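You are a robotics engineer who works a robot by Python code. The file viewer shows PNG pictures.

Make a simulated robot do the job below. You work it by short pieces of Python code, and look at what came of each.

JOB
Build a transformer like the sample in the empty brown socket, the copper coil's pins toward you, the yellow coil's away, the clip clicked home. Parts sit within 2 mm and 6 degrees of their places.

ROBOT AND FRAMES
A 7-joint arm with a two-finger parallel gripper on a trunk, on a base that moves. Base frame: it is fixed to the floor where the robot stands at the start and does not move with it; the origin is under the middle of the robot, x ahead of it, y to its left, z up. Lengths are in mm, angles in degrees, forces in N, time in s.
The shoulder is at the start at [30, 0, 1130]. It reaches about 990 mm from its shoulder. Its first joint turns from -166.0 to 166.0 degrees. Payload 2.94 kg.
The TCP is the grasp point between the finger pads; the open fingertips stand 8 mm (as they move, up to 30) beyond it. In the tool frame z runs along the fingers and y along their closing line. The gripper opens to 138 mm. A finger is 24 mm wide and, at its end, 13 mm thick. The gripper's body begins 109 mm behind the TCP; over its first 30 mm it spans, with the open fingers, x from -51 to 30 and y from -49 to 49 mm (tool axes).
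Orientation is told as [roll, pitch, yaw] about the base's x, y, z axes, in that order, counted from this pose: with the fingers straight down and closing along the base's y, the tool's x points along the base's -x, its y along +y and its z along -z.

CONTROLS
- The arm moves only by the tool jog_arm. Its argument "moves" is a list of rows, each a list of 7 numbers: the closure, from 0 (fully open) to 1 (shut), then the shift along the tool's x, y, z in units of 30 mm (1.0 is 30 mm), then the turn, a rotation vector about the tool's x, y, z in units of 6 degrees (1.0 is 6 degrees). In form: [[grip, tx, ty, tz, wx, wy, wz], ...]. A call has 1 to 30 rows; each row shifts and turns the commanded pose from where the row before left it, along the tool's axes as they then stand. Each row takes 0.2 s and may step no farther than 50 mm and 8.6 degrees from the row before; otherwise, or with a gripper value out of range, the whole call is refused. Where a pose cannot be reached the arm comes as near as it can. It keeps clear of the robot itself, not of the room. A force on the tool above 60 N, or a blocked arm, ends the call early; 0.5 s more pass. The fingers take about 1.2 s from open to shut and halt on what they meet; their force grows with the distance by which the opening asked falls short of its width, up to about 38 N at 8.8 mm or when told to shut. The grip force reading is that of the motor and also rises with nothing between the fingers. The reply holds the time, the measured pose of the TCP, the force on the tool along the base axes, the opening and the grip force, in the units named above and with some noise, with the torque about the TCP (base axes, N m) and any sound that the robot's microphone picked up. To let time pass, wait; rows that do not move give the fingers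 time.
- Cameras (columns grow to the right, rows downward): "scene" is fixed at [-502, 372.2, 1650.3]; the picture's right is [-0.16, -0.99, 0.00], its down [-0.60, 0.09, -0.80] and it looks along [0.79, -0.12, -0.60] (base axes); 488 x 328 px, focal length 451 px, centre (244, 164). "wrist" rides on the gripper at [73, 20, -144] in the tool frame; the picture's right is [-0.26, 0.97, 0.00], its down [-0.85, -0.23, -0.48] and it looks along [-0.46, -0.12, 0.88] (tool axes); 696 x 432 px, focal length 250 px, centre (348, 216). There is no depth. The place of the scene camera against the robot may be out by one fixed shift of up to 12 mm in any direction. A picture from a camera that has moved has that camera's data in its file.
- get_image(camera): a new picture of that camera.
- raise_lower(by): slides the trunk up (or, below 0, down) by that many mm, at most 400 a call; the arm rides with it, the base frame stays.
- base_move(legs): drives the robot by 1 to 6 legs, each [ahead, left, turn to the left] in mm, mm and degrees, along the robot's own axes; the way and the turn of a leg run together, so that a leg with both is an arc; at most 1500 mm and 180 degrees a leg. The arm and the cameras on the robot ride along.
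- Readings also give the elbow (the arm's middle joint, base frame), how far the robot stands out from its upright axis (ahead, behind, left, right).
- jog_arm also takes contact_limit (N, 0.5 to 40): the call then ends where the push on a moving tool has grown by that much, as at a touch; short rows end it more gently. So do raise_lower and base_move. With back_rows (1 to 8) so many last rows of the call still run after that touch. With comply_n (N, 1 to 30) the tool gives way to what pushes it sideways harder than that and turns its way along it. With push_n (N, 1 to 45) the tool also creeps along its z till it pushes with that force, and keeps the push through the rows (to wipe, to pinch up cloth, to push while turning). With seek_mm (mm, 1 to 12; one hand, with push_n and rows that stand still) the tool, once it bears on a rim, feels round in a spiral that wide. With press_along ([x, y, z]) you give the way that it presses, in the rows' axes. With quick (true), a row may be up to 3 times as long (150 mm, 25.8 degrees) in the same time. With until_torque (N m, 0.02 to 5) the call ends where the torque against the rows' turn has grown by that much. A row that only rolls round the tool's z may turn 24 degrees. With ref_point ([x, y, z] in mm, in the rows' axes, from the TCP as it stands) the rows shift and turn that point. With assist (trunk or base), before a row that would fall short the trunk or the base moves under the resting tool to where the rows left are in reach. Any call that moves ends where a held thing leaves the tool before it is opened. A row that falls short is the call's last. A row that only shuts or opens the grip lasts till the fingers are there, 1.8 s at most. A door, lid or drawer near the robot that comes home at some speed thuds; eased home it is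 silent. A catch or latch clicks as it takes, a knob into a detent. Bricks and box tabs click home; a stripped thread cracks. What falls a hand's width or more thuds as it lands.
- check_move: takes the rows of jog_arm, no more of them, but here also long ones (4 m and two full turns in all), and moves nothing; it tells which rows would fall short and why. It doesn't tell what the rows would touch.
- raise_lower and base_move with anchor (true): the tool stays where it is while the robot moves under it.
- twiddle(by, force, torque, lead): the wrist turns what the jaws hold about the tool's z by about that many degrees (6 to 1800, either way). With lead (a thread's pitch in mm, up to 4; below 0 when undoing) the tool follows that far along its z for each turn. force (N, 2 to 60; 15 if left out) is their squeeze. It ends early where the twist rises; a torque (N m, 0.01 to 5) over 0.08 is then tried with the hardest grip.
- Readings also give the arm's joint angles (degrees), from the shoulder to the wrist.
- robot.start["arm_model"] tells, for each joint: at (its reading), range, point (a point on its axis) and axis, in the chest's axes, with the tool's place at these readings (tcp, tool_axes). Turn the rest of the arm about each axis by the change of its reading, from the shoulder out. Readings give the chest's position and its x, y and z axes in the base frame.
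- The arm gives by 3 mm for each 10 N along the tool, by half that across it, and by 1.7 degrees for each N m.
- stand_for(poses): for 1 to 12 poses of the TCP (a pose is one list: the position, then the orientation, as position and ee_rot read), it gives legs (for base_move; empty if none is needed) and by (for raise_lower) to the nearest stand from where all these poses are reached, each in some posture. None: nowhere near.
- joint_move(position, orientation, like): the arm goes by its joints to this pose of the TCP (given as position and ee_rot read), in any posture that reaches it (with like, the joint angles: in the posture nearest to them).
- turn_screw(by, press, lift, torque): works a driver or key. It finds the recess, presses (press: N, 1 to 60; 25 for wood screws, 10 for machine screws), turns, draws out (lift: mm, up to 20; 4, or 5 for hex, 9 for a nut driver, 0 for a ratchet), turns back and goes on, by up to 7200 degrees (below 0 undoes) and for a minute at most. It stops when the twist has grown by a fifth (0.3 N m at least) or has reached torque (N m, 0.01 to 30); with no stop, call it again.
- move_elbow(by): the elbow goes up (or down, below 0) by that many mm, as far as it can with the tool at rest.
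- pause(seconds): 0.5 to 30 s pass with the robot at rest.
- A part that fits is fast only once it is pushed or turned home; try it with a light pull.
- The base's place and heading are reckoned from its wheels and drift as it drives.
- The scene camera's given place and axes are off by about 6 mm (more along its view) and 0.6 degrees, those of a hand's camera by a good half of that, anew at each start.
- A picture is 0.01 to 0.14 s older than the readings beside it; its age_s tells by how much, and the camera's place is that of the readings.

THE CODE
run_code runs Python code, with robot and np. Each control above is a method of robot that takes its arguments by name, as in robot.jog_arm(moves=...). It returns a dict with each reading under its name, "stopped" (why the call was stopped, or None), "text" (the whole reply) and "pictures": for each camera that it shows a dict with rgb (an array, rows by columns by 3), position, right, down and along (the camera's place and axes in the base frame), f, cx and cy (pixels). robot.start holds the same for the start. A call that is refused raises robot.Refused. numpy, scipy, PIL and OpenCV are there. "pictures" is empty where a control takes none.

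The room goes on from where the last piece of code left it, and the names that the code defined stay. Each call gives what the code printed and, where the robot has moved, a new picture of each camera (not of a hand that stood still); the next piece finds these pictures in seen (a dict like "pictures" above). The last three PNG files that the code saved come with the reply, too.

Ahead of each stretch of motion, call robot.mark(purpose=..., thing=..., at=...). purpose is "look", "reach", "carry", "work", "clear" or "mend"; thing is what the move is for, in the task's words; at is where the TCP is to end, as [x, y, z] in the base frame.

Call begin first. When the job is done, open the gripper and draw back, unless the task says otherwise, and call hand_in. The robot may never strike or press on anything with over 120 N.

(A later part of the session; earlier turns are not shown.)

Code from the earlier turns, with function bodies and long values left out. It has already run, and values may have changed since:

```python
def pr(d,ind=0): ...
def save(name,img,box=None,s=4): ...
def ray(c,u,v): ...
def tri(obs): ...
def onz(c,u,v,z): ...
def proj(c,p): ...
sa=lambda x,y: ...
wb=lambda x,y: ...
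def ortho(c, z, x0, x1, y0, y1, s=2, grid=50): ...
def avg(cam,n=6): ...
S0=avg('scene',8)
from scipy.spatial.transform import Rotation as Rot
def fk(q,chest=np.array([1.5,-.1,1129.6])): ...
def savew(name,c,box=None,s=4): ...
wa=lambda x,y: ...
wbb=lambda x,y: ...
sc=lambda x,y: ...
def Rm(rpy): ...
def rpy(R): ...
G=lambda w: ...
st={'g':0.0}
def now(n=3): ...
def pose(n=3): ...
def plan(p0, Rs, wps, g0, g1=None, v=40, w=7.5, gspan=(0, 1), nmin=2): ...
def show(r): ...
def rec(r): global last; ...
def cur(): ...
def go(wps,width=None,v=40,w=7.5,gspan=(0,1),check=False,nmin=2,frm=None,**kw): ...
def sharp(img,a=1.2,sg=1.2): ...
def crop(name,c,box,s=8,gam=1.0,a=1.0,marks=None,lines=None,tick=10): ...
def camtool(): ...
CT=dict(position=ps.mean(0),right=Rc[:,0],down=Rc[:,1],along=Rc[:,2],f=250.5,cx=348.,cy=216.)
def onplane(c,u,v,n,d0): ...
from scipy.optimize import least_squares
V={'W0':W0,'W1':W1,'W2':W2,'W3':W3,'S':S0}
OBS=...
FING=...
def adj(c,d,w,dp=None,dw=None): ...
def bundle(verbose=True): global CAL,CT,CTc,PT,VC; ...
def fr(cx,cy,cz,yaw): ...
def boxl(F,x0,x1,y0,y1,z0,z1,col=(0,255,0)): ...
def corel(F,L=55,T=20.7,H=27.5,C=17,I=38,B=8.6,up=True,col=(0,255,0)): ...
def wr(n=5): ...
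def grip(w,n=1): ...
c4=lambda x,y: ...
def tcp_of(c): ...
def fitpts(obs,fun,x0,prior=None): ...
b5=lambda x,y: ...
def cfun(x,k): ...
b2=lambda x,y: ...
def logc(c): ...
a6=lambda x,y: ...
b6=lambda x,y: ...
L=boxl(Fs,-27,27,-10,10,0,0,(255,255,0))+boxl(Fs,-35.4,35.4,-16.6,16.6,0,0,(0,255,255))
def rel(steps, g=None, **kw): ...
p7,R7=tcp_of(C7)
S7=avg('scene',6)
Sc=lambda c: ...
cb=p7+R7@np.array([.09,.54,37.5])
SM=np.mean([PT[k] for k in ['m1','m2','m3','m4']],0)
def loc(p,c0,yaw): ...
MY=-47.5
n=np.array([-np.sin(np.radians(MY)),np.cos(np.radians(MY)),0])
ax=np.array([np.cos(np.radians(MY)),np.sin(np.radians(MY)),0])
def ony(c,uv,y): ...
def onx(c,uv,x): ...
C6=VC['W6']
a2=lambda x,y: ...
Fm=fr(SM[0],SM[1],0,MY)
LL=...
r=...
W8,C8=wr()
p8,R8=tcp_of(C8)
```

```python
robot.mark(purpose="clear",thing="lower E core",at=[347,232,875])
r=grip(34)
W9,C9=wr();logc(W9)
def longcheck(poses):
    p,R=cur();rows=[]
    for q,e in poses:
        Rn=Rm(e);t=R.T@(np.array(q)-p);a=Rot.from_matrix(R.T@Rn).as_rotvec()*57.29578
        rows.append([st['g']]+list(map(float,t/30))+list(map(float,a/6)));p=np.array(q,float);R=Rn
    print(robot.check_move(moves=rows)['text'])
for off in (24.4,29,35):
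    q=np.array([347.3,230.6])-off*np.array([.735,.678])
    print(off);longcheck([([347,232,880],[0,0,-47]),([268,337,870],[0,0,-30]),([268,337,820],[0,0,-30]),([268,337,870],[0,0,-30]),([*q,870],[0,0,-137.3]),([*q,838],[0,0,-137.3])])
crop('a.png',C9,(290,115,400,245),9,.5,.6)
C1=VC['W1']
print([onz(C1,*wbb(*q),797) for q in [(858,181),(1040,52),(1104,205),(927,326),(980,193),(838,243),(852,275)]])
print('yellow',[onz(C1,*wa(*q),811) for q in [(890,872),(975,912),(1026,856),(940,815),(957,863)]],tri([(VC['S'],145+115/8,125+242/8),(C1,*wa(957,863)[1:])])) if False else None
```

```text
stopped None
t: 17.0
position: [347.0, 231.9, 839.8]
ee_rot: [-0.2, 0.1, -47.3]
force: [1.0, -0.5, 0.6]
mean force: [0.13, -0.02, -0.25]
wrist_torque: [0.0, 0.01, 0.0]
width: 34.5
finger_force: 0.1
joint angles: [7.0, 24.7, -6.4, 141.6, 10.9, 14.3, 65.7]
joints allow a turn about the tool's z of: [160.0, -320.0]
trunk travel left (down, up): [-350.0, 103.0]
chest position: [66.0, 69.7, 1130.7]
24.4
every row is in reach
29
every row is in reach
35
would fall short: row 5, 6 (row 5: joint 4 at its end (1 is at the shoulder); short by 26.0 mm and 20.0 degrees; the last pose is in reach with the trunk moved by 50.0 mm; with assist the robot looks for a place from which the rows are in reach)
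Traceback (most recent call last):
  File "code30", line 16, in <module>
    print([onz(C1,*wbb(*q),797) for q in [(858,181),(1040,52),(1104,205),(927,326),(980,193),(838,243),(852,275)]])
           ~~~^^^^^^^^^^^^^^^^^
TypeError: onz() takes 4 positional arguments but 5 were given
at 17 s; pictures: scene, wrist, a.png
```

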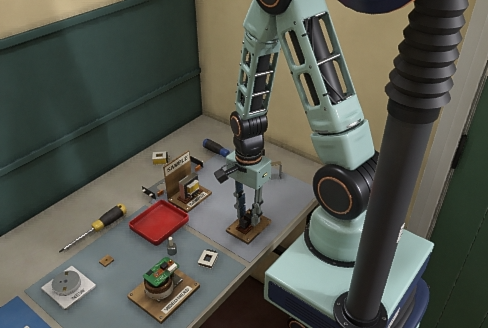

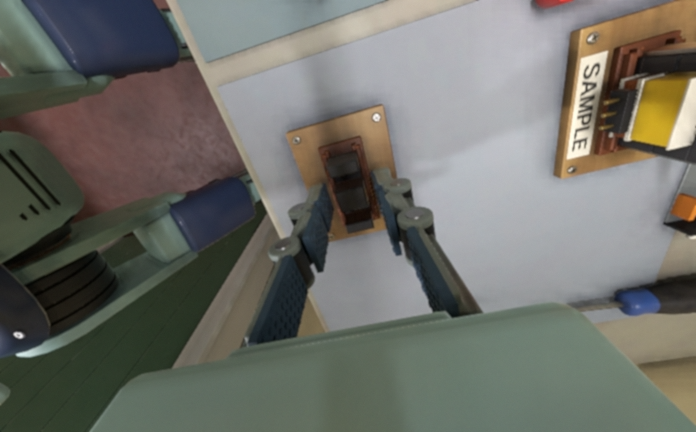

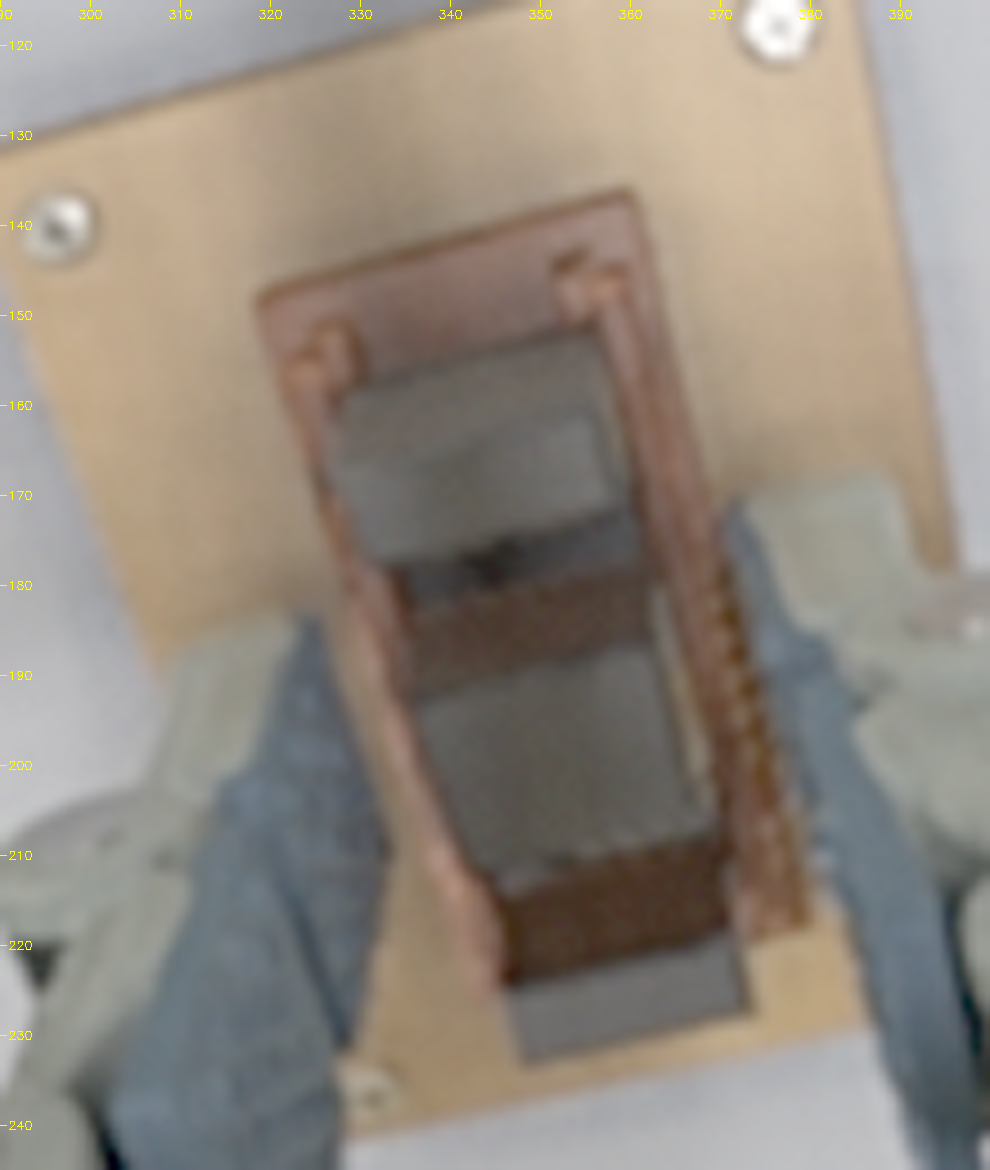

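```python
pts=[onz(C1,*wbb(*q)[1:],797) for q in [(858,181),(1040,52),(1104,205),(927,326),(980,193),(838,243),(852,275)]]
print(np.array(pts))
cc=np.mean(pts[:4],0);d=(pts[0]+pts[3]-pts[1]-pts[2])/2;ang=np.degrees(np.arctan2(d[1],d[0]));print(cc,ang,np.linalg.norm(d))
hv=cc[:2]+22*d[:2]/np.linalg.norm(d)
wp=[([346,233,872],[0,0,-47.3]),([*((hv+[346,233])/2),880],[0,0,(ang-47)/2]),([*hv,858],[0,0,ang])]
go(wp,54,check=True)
robot.mark(purpose="reach",thing="copper coil",at=[*map(float,hv),820])
r=go(wp,54,v=30,gspan=(.25,.8))
W10,C10=wr();logc(W10)
crop('a.png',C10,(290,100,410,230),9,.8,.6)
```

```text
[[259.59 321.9  797.  ]
 [221.65 341.87 797.  ]
 [238.65 374.89 797.  ]
 [276.71 355.18 797.  ]
 [249.25 348.12 797.  ]
 [271.81 325.68 797.  ]
 [275.76 332.71 797.  ]]
[249.15 348.46 797.  ] -27.573909936878717 42.86765390342068
7 every row is in reach
stopped None
t: 19.3
position: [268.2, 339.2, 857.2]
ee_rot: [0.4, 0.1, -28.0]
force: [-0.6, 0.8, 0.1]
wrist_torque: [0.01, -0.02, 0.0]
width: 53.6
finger_force: 0.0
joint angles: [-15.7, 21.8, -3.8, 140.1, 5.0, 17.8, 77.0]
joints allow a turn about the tool's z of: [150.0, -320.0]
trunk travel left (down, up): [-350.0, 103.0]
chest position: [65.9, 69.7, 1130.7]
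at 19 s; pictures: scene, wrist, a.png
```

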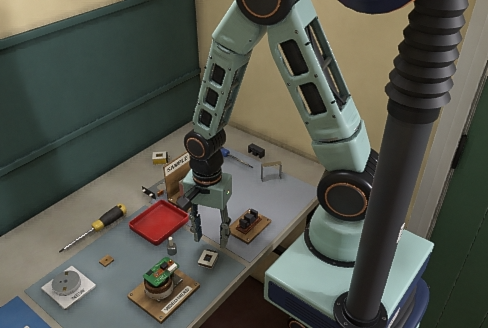

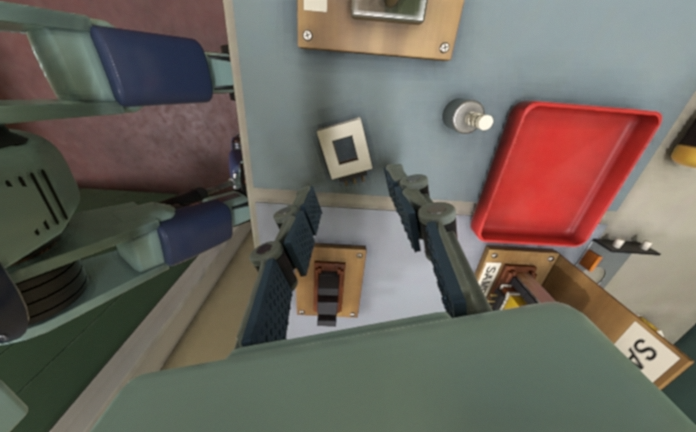

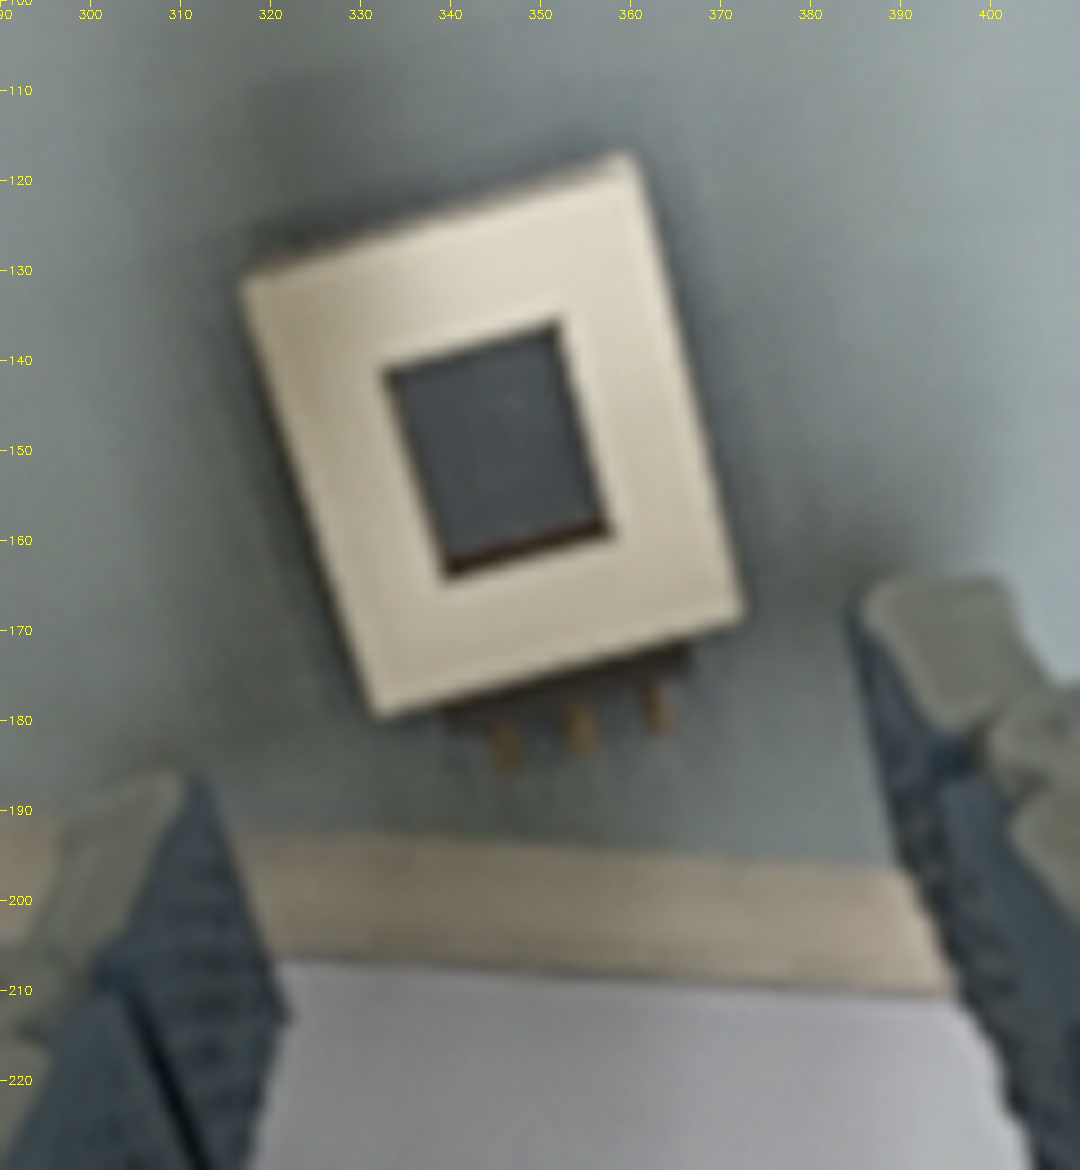

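```python
crop('a.png',C10,(290,235,380,335),10,.6,.6)
crop('b.png',C9,(545,10,696,190),6,.7,.6)
crop('c.png',C10,(465,235,570,320),10,.7,.6)
```

```text
at 19 s; pictures: a.png, b.png, c.png
```

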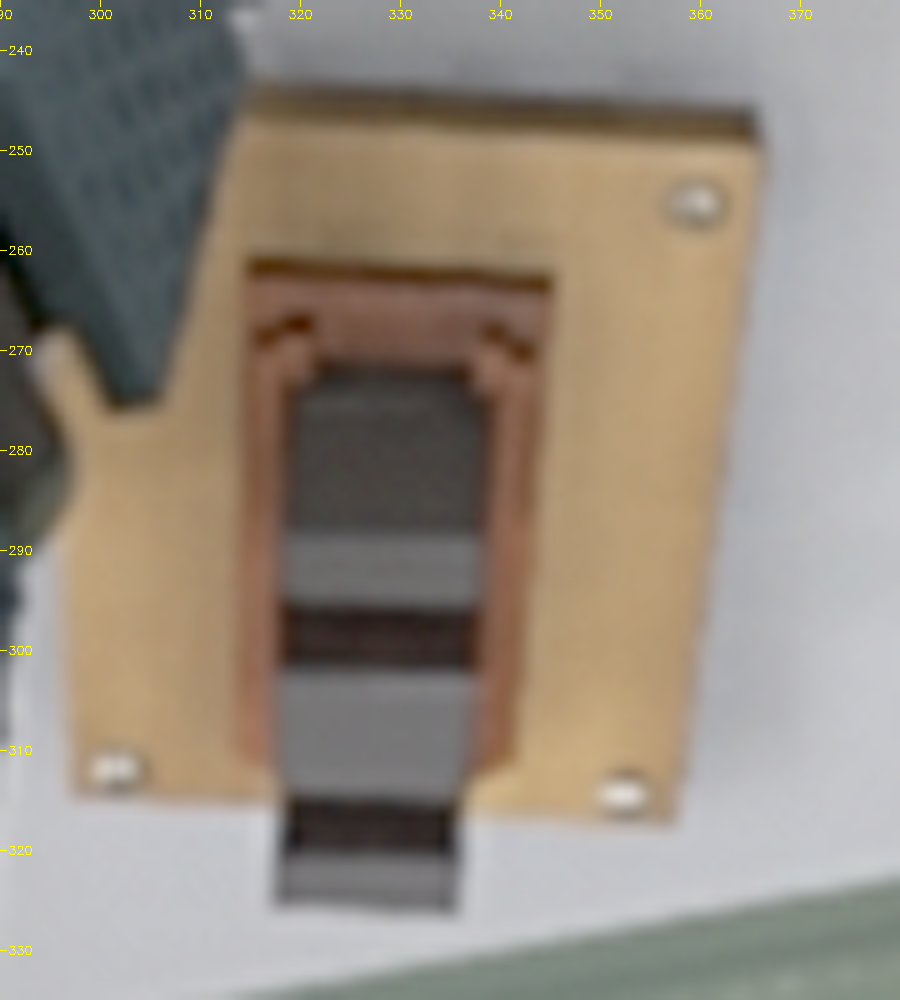

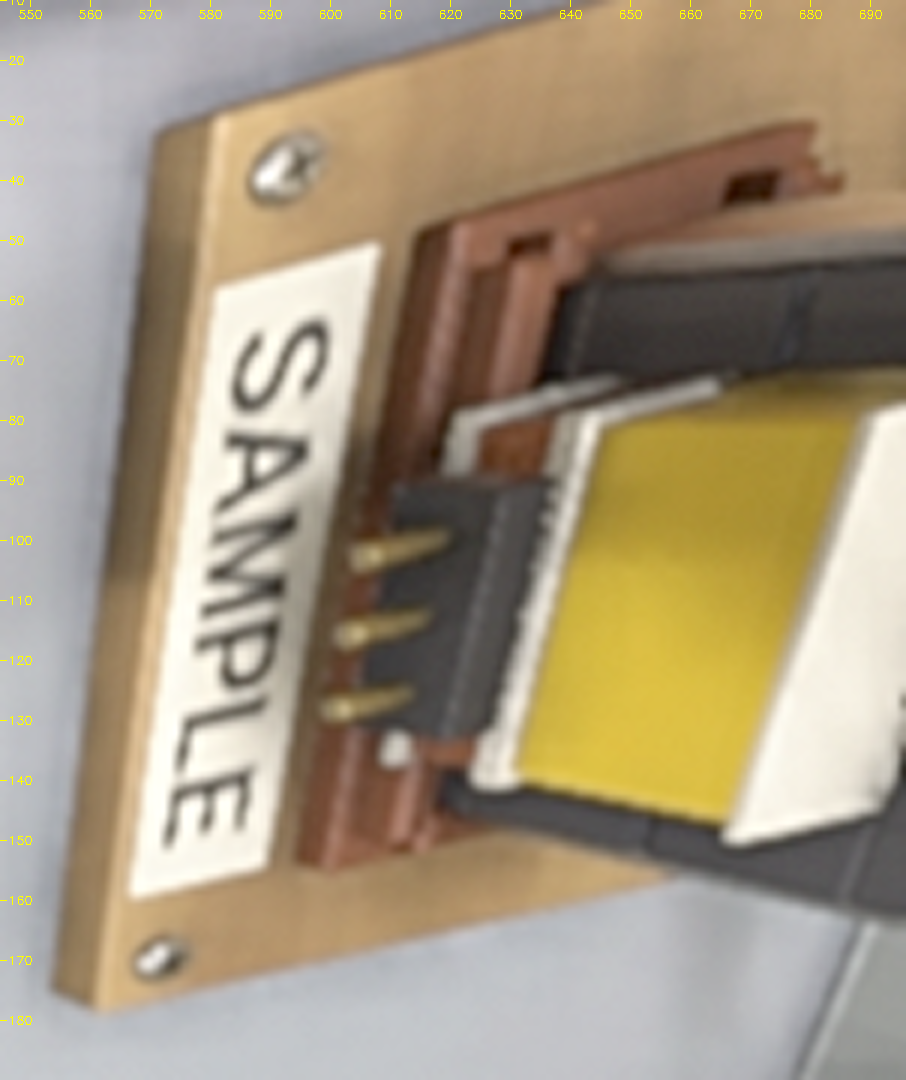

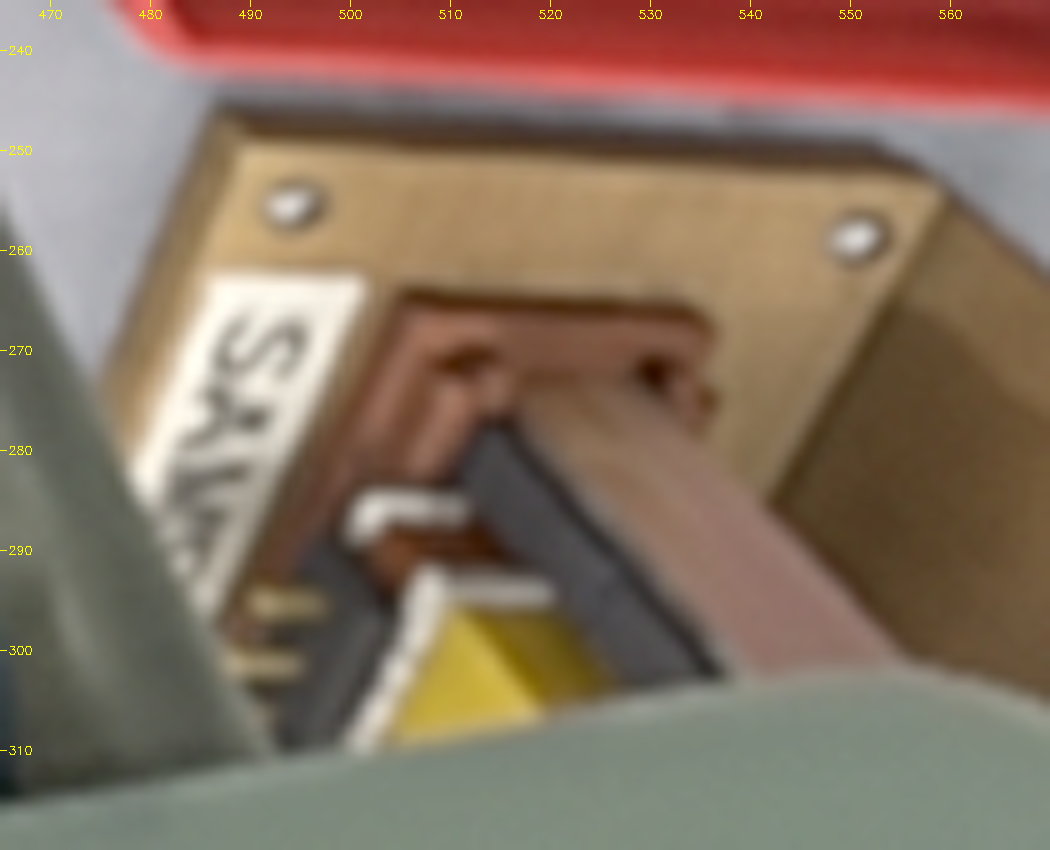

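```python
V['W9']=W9;V['W10']=W10
a9=lambda x,y:(290+x/9,115+y/9);b9=lambda x,y:(545+x/6,10+y/6)
a10=lambda x,y:(290+x/10,235+y/10);c10=lambda x,y:(465+x/10,235+y/10);d10=lambda x,y:(290+x/9,100+y/9)
def add(view,**kw):
    for k,uv in kw.items(): OBS.setdefault(k,{})[view]=uv
add('W9',k3=a9(59,228),k4=a9(778,24),k2=a9(372,1098),b3=a9(251,293),b4=a9(635,184),m1=b9(288,168),m4=b9(162,958),pin1=b9(361,555),pin3=b9(333,708),y4=b9(472,786),f1=b9(454,413),y1=b9(726,843))
add('W10',k4=a10(695,201),k1=a10(623,792),k2=a10(116,770),b3=a10(245,276),b4=a10(553,290),m1=c10(295,206),m2=c10(858,238),pin1=c10(247,603),f1=c10(362,492))
add('W10',cu1=d10(374,718),cu2=d10(240,284),cu3=d10(632,154),cu4=d10(745,617))
add('W1',cu1=wbb(858,181)[1:],cu2=wbb(1040,52)[1:],cu3=wbb(1104,205)[1:],cu4=wbb(927,326)[1:])
add('S',cu1=(180+384/10,200+532/10),cu2=(180+318/10,200+668/10),cu3=(180+180/10,200+622/10),cu4=(180+243/10,200+497/10))
add('W9',e1=a9(522,1067),e2=a9(755,1012),e3=a9(412,704),e4=a9(645,640));add('W10',e1=a10(272,908),e2=a10(460,914),e3=a10(276,668),e4=a10(479,671))
def bundle(verbose=True,sp=.7,sr=.1):
    global CAL,PT,VC,CT,CTc
    ps,Rc=camtool();CT=dict(position=ps.mean(0),right=Rc[:,0],down=Rc[:,1],along=Rc[:,2],f=250.5,cx=348.,cy=216.)
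    vn=list(V);pn=list(OBS)
    X0=[PT[k] if k in PT else tri([(V[v],*uv) for v,uv in OBS[k].items()])[0] for k in pn]
    x0=np.r_[np.zeros(6),[11.7,.5,29.6],np.zeros(6*len(vn)),np.ravel(X0)]
    def cams(x):
        o={}
        for i,v in enumerate(vn):
            e=x[9+6*i:15+6*i]
            o[v]=adj(V[v],np.zeros(3),np.zeros(3),e[:3],e[3:]) if v[0]=='S' else adj(V[v],x[:3],x[3:6],e[:3],e[3:])
        return o
    def res(x):
        C=cams(x);X=x[9+6*len(vn):].reshape(-1,3);r=[x[:3]/3,x[3:6]/.3,[(x[6]-11.7)/.4,(x[7]-.5)/.6,(x[8]-29.6)/.7]]
        for i,v in enumerate(vn):
            e=x[9+6*i:15+6*i]
            sg=[10,10,10,.6,.6,.6] if v[0]=='S' else [4,4,.8,sr,sr,.4] if v=='W0' else [sp,sp,sp,sr,sr,sr]
            r.append(e/np.array(sg))
        for k,p in zip(pn,X):
            for v,uv in OBS[k].items(): r.append((proj(C[v],p)-uv)/.35)
        ct=adj(CT,x[:3],x[3:6]);a,b,zt=x[6:9]
        for w,ln,lf,rn in FING:
            z=8 if w>100 else zt;sg=1.5 if w>100 else .6
            for uv,p in [(ln,[a,-w/2-b,z]),(lf,[-a,-w/2-b*.5,z]),(rn,[a,w/2+b,z])]:
                if uv is not None: r.append((proj(ct,p)-uv)/sg)
        return np.concatenate(r)
    s=least_squares(res,x0,loss='soft_l1',max_nfev=25);x=s.x
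    CAL=(x[:3],x[3:6]);VC=cams(x);PT=dict(zip(pn,x[9+6*len(vn):].reshape(-1,3)));CTc=adj(CT,*CAL)
    sd=np.sqrt(np.diag(np.linalg.inv(s.jac.T@s.jac)))
    print('cal',x[:9],'sd',sd[:9],'cost',s.cost,len(s.fun),len(x));print('cam in tool',CTc['position'])
    for i,v in enumerate(vn): print(v,x[9+6*i:15+6*i])
    if verbose:
        for k in pn: print(k,PT[k],{v:round(float(np.linalg.norm(proj(VC[v],PT[k])-uv)),1) for v,uv in OBS[k].items()})
bundle()
```

```text
cal [-0.87  1.   -0.73 -0.3  -0.22  0.02 11.63  0.88 29.58] sd [0.52 0.58 1.3  0.15 0.15 0.12 0.19 0.25 0.62] cost 56.47314007143473 385 198
cam in tool [  72.49   17.91 -146.38]
W0 [-2.28  1.15  0.06 -0.02  0.02 -0.46]
W1 [ 0.45 -0.17 -0.01  0.   -0.05 -0.01]
W2 [-0.2   0.32 -0.52 -0.01 -0.02 -0.02]
W3 [ 0.28  0.31  0.57  0.02 -0.03 -0.02]
S [ 0.3   8.27  0.67  0.18  0.07 -0.32]
W4 [-0.1  -0.19 -1.06 -0.01 -0.   -0.  ]
W6 [ 0.02  0.2   0.24  0.1  -0.01 -0.01]
W9 [-0.68  0.    0.68  0.    0.02  0.07]
W10 [ 0.19 -0.68 -0.2  -0.07  0.01 -0.  ]
k1 [400.45 218.5  792.16] {'W0': 0.2, 'W1': 0.3, 'W2': 0.0, 'S': 0.2, 'W10': 0.1}
k2 [355.24 176.67 792.56] {'W0': 0.1, 'W1': 0.3, 'W2': 0.2, 'S': 0.3, 'W9': 0.7, 'W10': 0.5}
k3 [294.61 242.49 792.09] {'W0': 0.1, 'W1': 0.5, 'S': 0.1, 'W6': 0.4, 'W9': 0.2}
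k4 [340.13 284.48 791.57] {'W0': 0.0, 'W1': 0.1, 'W2': 0.3, 'S': 0.3, 'W6': 0.3, 'W9': 0.3, 'W10': 0.7}
b1 [383.5  215.77 795.12] {'W0': 0.1, 'W1': 0.4, 'W2': 0.1}
b2 [359.1  193.53 795.57] {'W0': 0.1, 'W1': 0.1, 'W2': 0.1}
b3 [311.22 245.93 795.82] {'W0': 0.7, 'W1': 0.2, 'W2': 0.2, 'W6': 0.2, 'W9': 0.2, 'W10': 0.3}
b4 [335.72 268.37 794.94] {'W1': 0.3, 'W2': 0.5, 'W6': 0.5, 'W9': 0.3, 'W10': 0.5}
m1 [438.43 388.76 791.03] {'W1': 0.3, 'W2': 0.6, 'W0': 0.3, 'S': 0.3, 'W6': 0.2, 'W9': 0.2, 'W10': 0.1}
m2 [483.98 430.55 790.64] {'W1': 0.3, 'W2': 0.3, 'W6': 0.2, 'W10': 0.4}
m3 [543.53 363.95 792.37] {'W1': 0.2, 'W2': 0.0, 'W0': 0.1}
tip [595.52 174.17 786.92] {'W1': 0.4, 'W2': 0.1, 'W3': 0.2, 'S': 0.1, 'W4': 0.2}
tip2 [606.6  183.76 788.74] {'W1': 0.6, 'W2': 0.3, 'W3': 0.1, 'W4': 0.2}
mat [730.74 237.55 782.51] {'W1': 0.1, 'W3': 0.3, 'W4': 0.2}
cl1 [545.67 158.36 836.62] {'W1': 0.2, 'W3': 0.1}
cl2 [549.46  99.47 836.58] {'W1': 0.0, 'W3': 0.0}
A1 [703.54 199.42 784.  ] {'W1': 0.1, 'W3': 0.2, 'W4': 0.1}
A2 [712.51 216.99 781.03] {'W1': 0.4, 'W3': 0.1, 'W4': 0.2}
A3 [761.18 195.29 805.61] {'W1': 0.1, 'W3': 0.2, 'W4': 0.1}
A4 [752.41 177.12 806.64] {'W1': 0.2, 'W3': 0.3, 'W4': 0.2}
sc1 [519.52 361.63 851.99] {'W1': 0.5, 'W2': 0.1}
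sc2 [477.16 404.46 853.41] {'W1': 0.4, 'W2': 0.1}
B1 [647.87 139.94 805.89] {'W3': 0.3, 'W4': 0.2}
B2 [660.59 124.36 806.19] {'W3': 0.0, 'W4': 0.0}
B3 [690.62 170.64 772.6 ] {'W3': 0.4, 'W4': 0.3, 'W1': 0.2}
B4 [702.94 157.44 804.22] {'W4': 0.0, 'W1': 0.1}
B5 [647.95 139.79 780.71] {'W3': 0.6, 'W4': 0.3, 'W1': 0.3}
m4 [498.49 322.56 791.84] {'W6': 0.1, 'W1': 0.1, 'W0': 0.1, 'W9': 0.1}
y1 [488.77 348.75 841.65] {'W6': 0.4, 'W2': 0.4, 'W1': 1.1, 'W9': 0.6}
y2 [461.34 374.7  843.74] {'W6': 0.1, 'W2': 0.2, 'W1': 0.3}
y3 [462.3  375.42 817.63] {'W6': 0.0, 'W2': 0.1}
y4 [487.88 348.21 817.08] {'W6': 0.4, 'W2': 0.1, 'W9': 0.3}
pin1 [461.83 359.97 811.25] {'W6': 0.4, 'W2': 0.8, 'W9': 0.5, 'W10': 0.2}
pin3 [473.94 348.91 809.87] {'W6': 0.1, 'W2': 0.4, 'W9': 0.0}
p1 [319.16 246.08 798.17] {'W6': 0.2, 'W2': 0.2}
p2 [334.17 260.31 799.77] {'W6': 0.1, 'W2': 0.1}
f1 [463.33 375.99 805.38] {'W6': 0.3, 'W2': 0.8, 'W9': 0.6, 'W10': 0.3}
cu1 [259.33 323.29 792.7 ] {'W10': 0.0, 'W1': 0.0, 'S': 0.1}
cu2 [221.5  343.69 792.23] {'W10': 0.3, 'W1': 0.4, 'S': 0.6}
cu3 [237.92 376.83 792.54] {'W10': 0.2, 'W1': 0.2, 'S': 0.6}
cu4 [276.62 356.84 792.72] {'W10': 0.0, 'W1': 0.0, 'S': 0.1}
e1 [358.16 205.3  825.38] {'W9': 0.1, 'W10': 0.1}
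e2 [373.04 218.88 824.94] {'W9': 0.1, 'W10': 0.1}
e3 [335.59 229.76 822.77] {'W9': 0.1, 'W10': 0.2}
e4 [349.59 242.97 822.18] {'W9': 0.3, 'W10': 1.1}
at 19 s; pictures: none, as the robot has not moved
```

```python
p10,R10=tcp_of(VC['W10']);print(p10,rpy(R10))
cu=np.mean([PT['cu%d'%i] for i in (1,2,3,4)],0);cy=-27.4
tg=np.r_[cu[:2]+24.3*np.array([np.cos(np.radians(cy)),np.sin(np.radians(cy))]),813.5];print(tg)
def goc(pc,Rc,wps,width=None,**kw):
    # plan from the camera-registered pose
    return go(wps,width,frm=(pc,Rc),**kw)
robot.mark(purpose="reach",thing="copper coil",at=list(map(float,tg)))
r=goc(p10,R10,[([tg[0],tg[1],819],[0,0,cy])],48,v=16)
r=rel([[0,0,-2.5],[0,0,-1.8],[0,0,-1.2]],contact_limit=4)
W11,C11=wr();logc(W11);print(tcp_of(C11)[0])
crop('a.png',C11,(280,100,420,240),8,.7,.6)
```

```text
[267.71 338.67 857.83] [  0.28   0.02 -27.85]
[270.42 338.98 813.5 ]
stopped None
t: 21.1
position: [270.9, 338.8, 819.5]
ee_rot: [-0.1, 0.1, -27.4]
force: [0.6, -0.5, -0.6]
wrist_torque: [0.03, 0.01, -0.03]
width: 48.1
finger_force: 0.1
joint angles: [-14.0, 29.5, -2.4, 138.9, 5.9, 11.8, 75.3]
joints allow a turn about the tool's z of: [160.0, -320.0]
trunk travel left (down, up): [-350.0, 103.0]
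chest position: [66.0, 69.7, 1130.7]
stopped None
t: 22.0
position: [271.1, 340.0, 814.0]
ee_rot: [-0.1, 0.0, -27.4]
force: [0.1, -0.4, -0.6]
wrist_torque: [-0.01, 0.04, -0.01]
width: 48.1
finger_force: 0.2
joint angles: [-13.9, 30.5, -2.2, 138.8, 6.0, 10.8, 75.2]
joints allow a turn about the tool's z of: [160.0, -320.0]
trunk travel left (down, up): [-350.0, 103.0]
chest position: [66.0, 69.8, 1130.7]
[269.74 337.93 813.43]
at 22 s; pictures: scene, wrist, a.png
```

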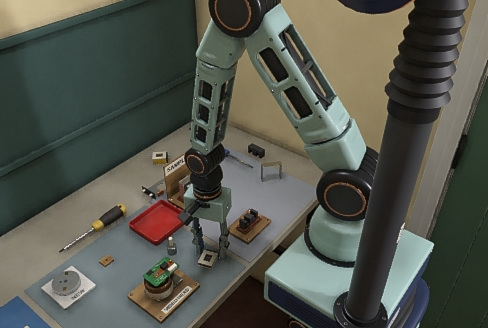

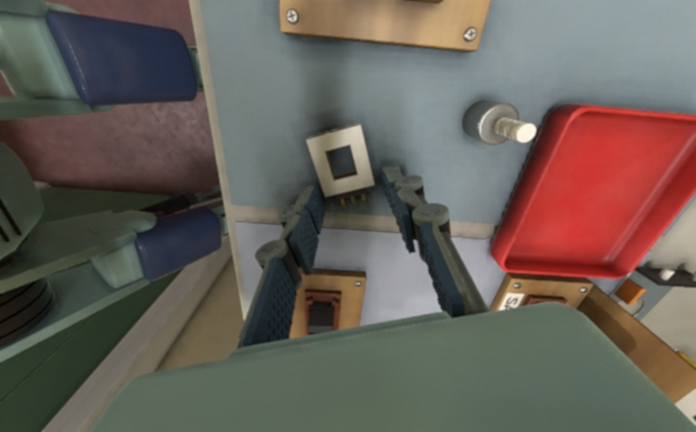

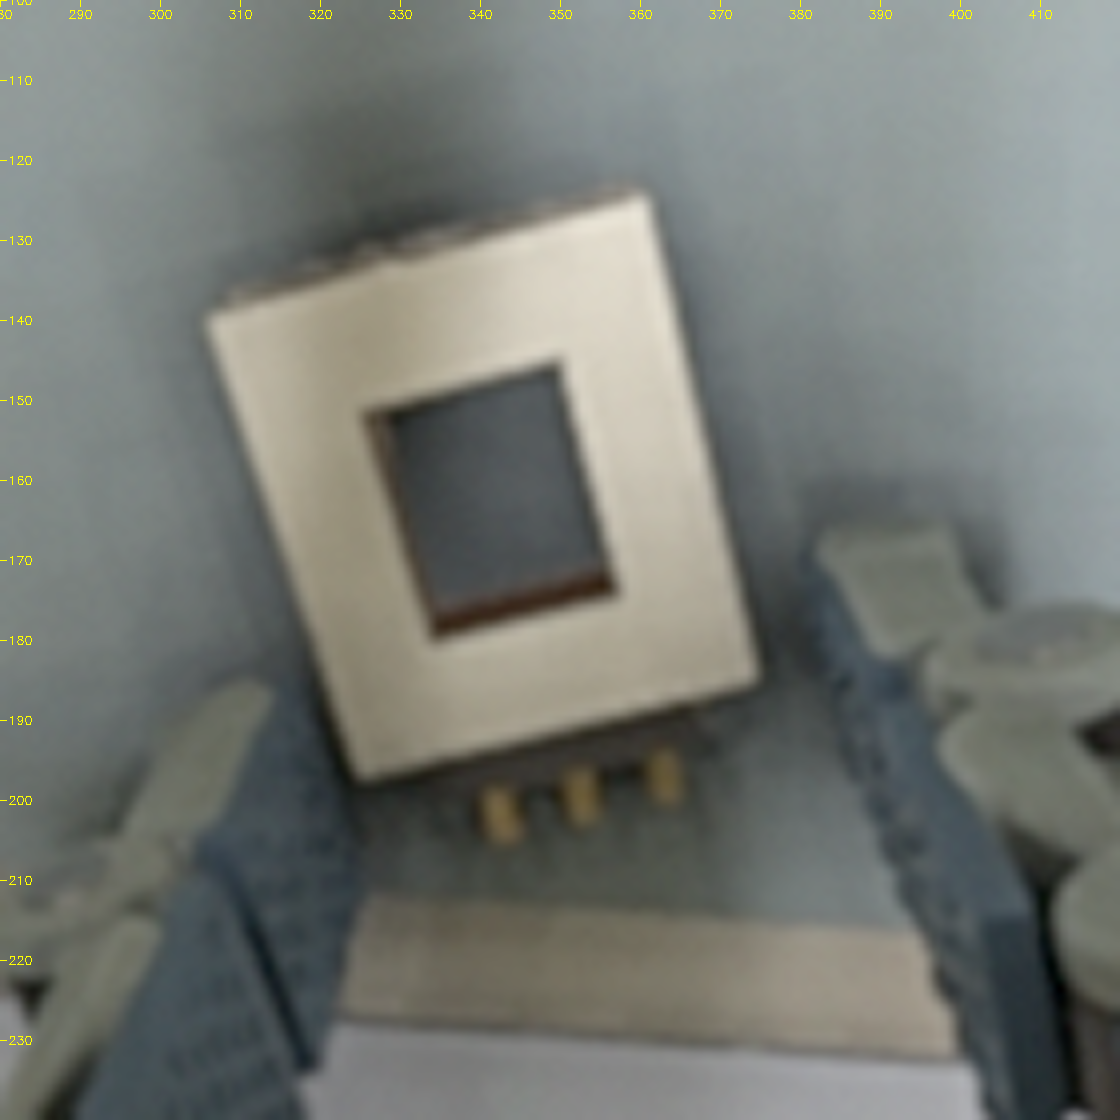

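```python
a11=lambda x,y:(280+x/8,100+y/8)
def flange(uvs,z,cam=None):
    cam=cam or CTc
    q=np.array([onz(cam,*uv,z) for uv in uvs]);c=q.mean(0)
    e1=(q[1]+q[2]-q[0]-q[3])/2;e2=(q[2]+q[3]-q[0]-q[1])/2
    print('z',z,'centre',c,'len',round(np.linalg.norm(e1),2),'wid',round(np.linalg.norm(e2),2),'ang',round(np.degrees(np.arctan2(e1[1],e1[0])),2),round(np.degrees(np.arctan2(e2[1],e2[0]))-90,2));return c
uo=[a11(357,784),a11(204,318),a11(648,193),a11(763,679)];uh=[a11(433,644),a11(358,411),a11(563,357),a11(621,596)]
for z in (19,21,23): flange(uo,z);flange(uh,z)
print(tri([(VC['W10'],*d10(374,718)),(C11,*uo[0])]),tri([(VC['W10'],*d10(745,617)),(C11,*uo[3])]))
```

```text
z 19 centre [25.27  0.01 19.  ] len 42.35 wid 37.25 ang 0.52 -0.09
z 19 centre [25.47  0.1  19.  ] len 21.03 wid 17.19 ang 0.53 0.47
z 21 centre [24.69 -0.2  21.  ] len 42.86 wid 37.7 ang 0.52 -0.09
z 21 centre [24.91 -0.12 21.  ] len 21.28 wid 17.39 ang 0.53 0.47
z 23 centre [24.12 -0.42 23.  ] len 43.37 wid 38.15 ang 0.52 -0.09
z 23 centre [24.34 -0.34 23.  ] len 21.54 wid 17.6 ang 0.53 0.47
(array([257.18, 324.77, 798.53]), [0.9, 0.9]) (array([279.4 , 354.72, 782.17]), [0.7, 0.7])
at 22 s; pictures: none, as the robot has not moved
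```

```python
r=grip(29.5)
W12,C12=wr()
crop('a.png',C12,(280,100,420,240),8,.7,.6)
```

```text
stopped None
t: 23.2
position: [271.1, 340.0, 814.0]
ee_rot: [-0.1, 0.1, -27.4]
force: [-0.8, -0.4, -0.6]
mean force: [0.08, 0.17, 0.21]
wrist_torque: [0.01, 0.02, 0.02]
width: 35.9
finger_force: 22.9
joint angles: [-13.8, 30.5, -2.1, 138.8, 6.1, 10.8, 75.1]
joints allow a turn about the tool's z of: [160.0, -320.0]
trunk travel left (down, up): [-350.0, 103.0]
chest position: [66.0, 69.7, 1130.7]
at 23 s; pictures: scene, wrist, a.png
```

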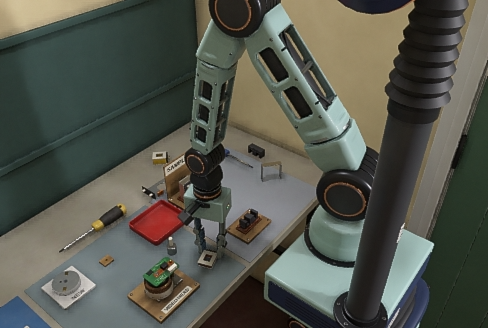

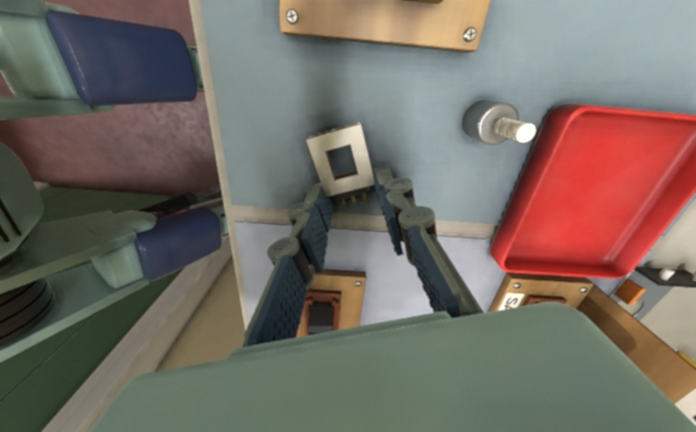

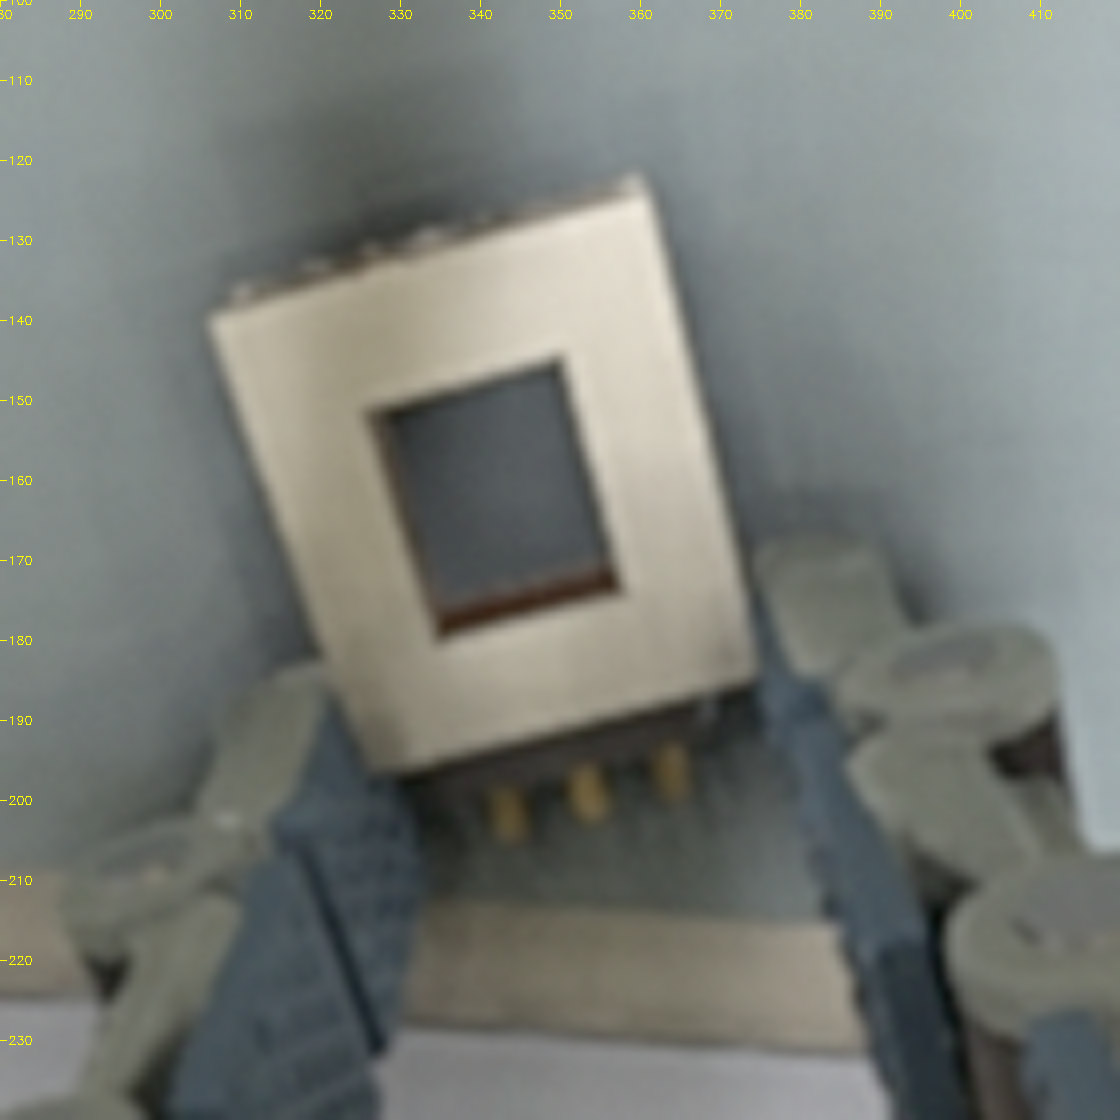

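```python
wp=[([272,339,842],[0,0,-30]),([300,290,868],[0,0,-75]),([329.8,214.5,861],[0,0,-137.3])]
go(wp,check=True,w=8)
robot.mark(purpose="carry",thing="copper coil",at=[329.5,214,836])
r=go(wp,w=8,v=25)
W13,C13=wr();logc(W13);print(tcp_of(C13)[0])
crop('a.png',C13,(265,75,425,235),7,.7,.6)
```

```text
17 every row is in reach
stopped None
t: 27.1
position: [329.5, 214.1, 861.3]
ee_rot: [0.2, 0.0, -137.3]
force: [0.4, 0.3, -0.1]
wrist_torque: [-0.02, 0.02, 0.0]
width: 35.9
finger_force: 22.5
joint angles: [-13.8, 20.8, -29.9, 146.2, 33.5, 18.2, 132.4]
joints allow a turn about the tool's z of: [70.0, -360.0]
trunk travel left (down, up): [-350.0, 103.0]
chest position: [66.2, 69.7, 1130.3]
[329.8  211.82 861.04]
at 27 s; pictures: scene, wrist, a.png
```

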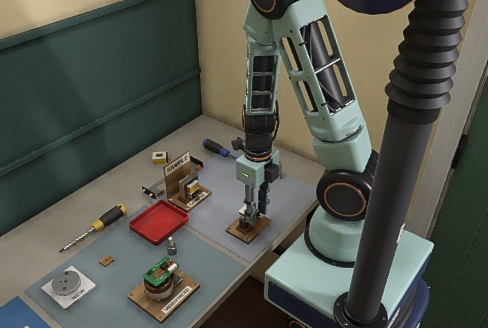

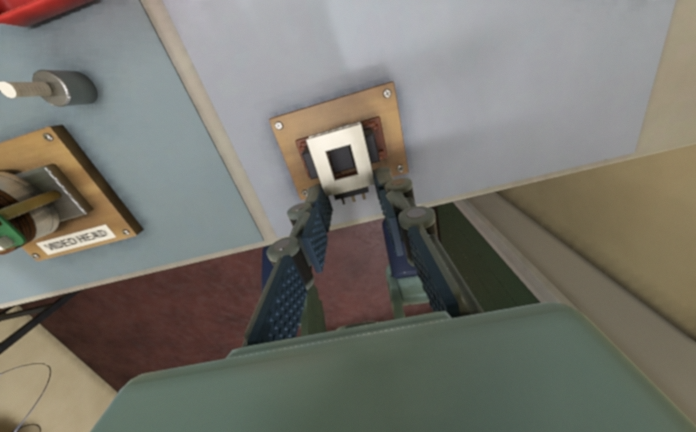

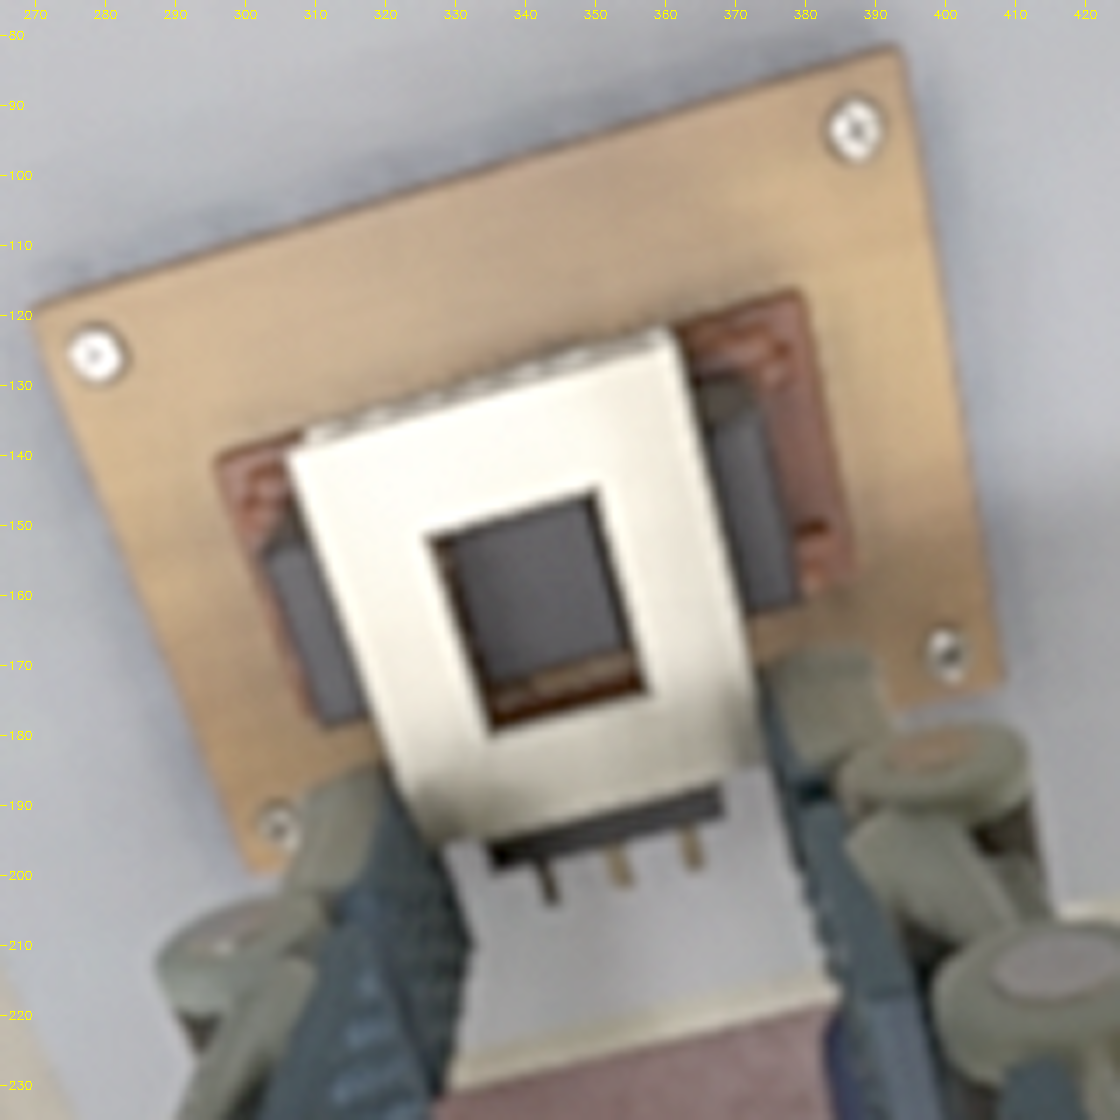

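```python
V['W13']=W13
a13=lambda x,y:(265+x/7,75+y/7)
add('W13',k4=a13(96,355),k1=a13(856,129),k2=a13(947,653),k3=a13(279,824),b4=a13(212,458),b1=a13(803,286),e1=a13(803,604))
bundle(False)
for k in ['k1','k2','k3','k4','e1','e2','cu1']: print(k,PT[k])
C13=VC['W13'];p13,R13=tcp_of(C13);print(p13,rpy(R13))
crop('a.png',C13,(295,115,390,205),12,.6,.5)
```

```text
cal [-1.16  1.03 -0.93 -0.27 -0.15  0.04 11.64  0.89 29.59] sd [0.49 0.57 1.07 0.14 0.14 0.12 0.18 0.23 0.61] cost 62.687910118002065 405 204
cam in tool [  72.52   17.58 -146.52]
W0 [-2.05  0.6   0.06 -0.02  0.04 -0.46]
W1 [ 0.5  -0.27  0.07 -0.01 -0.07 -0.01]
W2 [-0.18  0.24 -0.36 -0.02 -0.02 -0.01]
W3 [ 0.25  0.27  0.55  0.01 -0.02 -0.02]
S [ 0.87  7.37  0.51  0.23  0.07 -0.32]
W4 [-0.11 -0.16 -1.05 -0.01 -0.    0.  ]
W6 [-0.06  0.03  0.38  0.08 -0.02 -0.01]
W9 [-0.71 -0.2   0.89 -0.02  0.03  0.08]
W10 [ 0.15 -1.02 -0.09 -0.05 -0.01 -0.01]
W13 [ 0.09  1.35 -0.57  0.03 -0.02 -0.03]
k1 [400.36 218.44 792.49]
k2 [355.09 176.71 792.83]
k3 [294.48 242.46 792.62]
k4 [339.87 284.37 792.46]
e1 [358.42 204.39 824.79]
e2 [373.   218.59 825.05]
cu1 [259.17 323.19 793.26]
[330.01 213.31 860.5 ] [   0.23    0.04 -137.27]
at 27 s; pictures: a.png
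```

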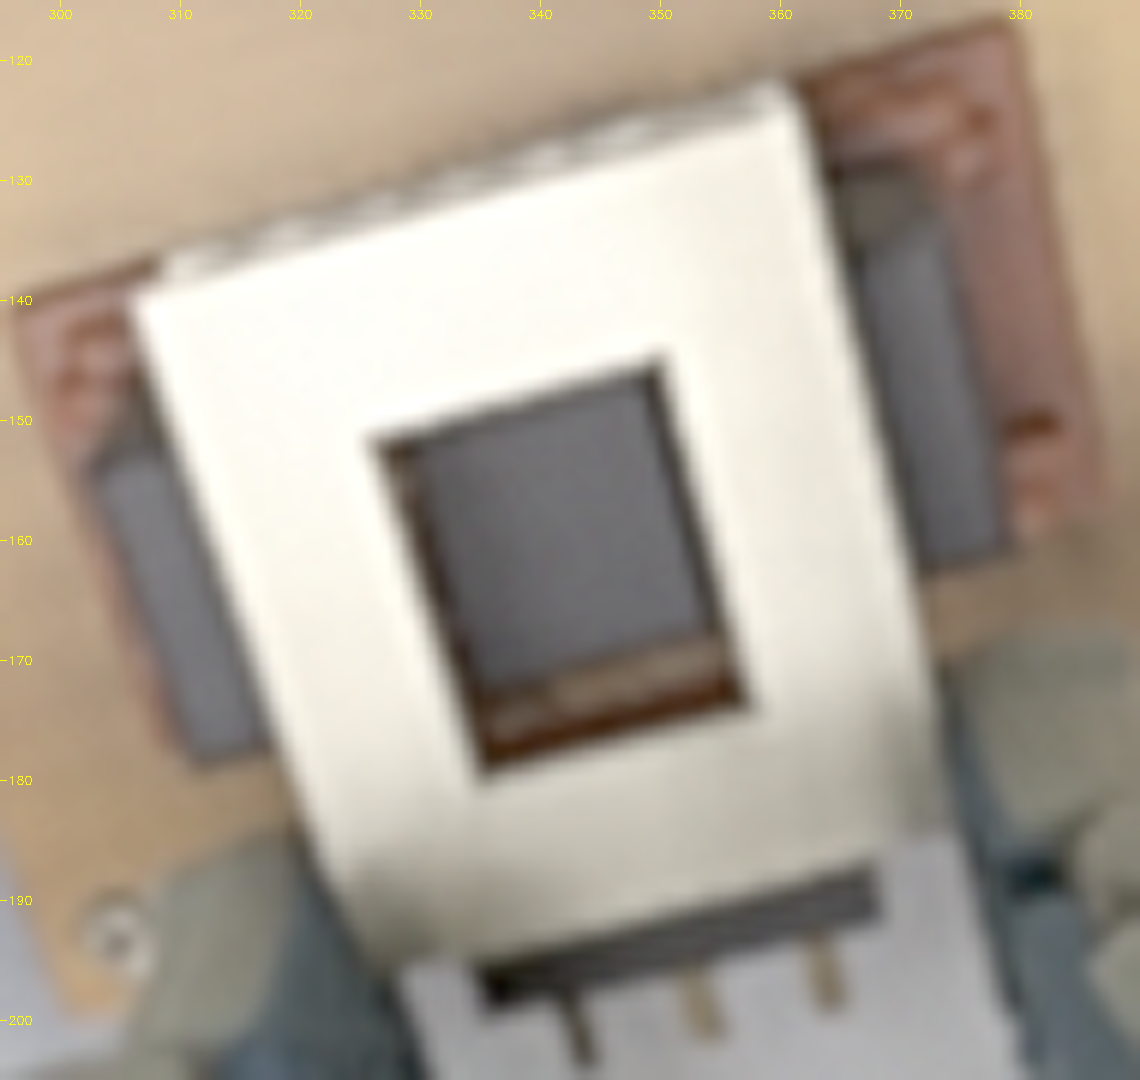

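```python
b13=lambda x,y:(295+x/12,115+y/12)
zl=p13[2]-824.2
print('legs');cl=flange([b13(190,773),b13(86,465),b13(943,222),b13(1015,553)],zl)
print('hole');ch=flange([b13(480,787),b13(364,436),b13(668,351),b13(755,711)],20.5)
print('flange');cf=flange([a11(362,782),a11(206,318),a11(650,193),a11(763,677)],20.5)
print('socket in tool',R13.T@(np.r_[np.mean([PT[k] for k in ['k1','k2','k3','k4']],0)[:2],824.2]-p13))
print('centre leg far edge',onz(CTc,*b13(475,692),zl),onz(CTc,*b13(715,632),zl))
```

```text
legs
z 36.298722509762115 centre [24.9  -1.19 36.3 ] len 20.48 wid 53.81 ang 0.64 -0.21
hole
z 20.5 centre [25.08  0.22 20.5 ] len 21.33 wid 17.11 ang 0.24 -0.54
flange
z 20.5 centre [24.91 -0.01 20.5 ] len 42.59 wid 37.37 ang 0.33 -0.19
socket in tool [24.45 -0.94 36.31]
centre leg far edge [14.95 -9.11 36.3 ] [14.75  6.55 36.3 ]
at 27 s; pictures: none, as the robot has not moved
```

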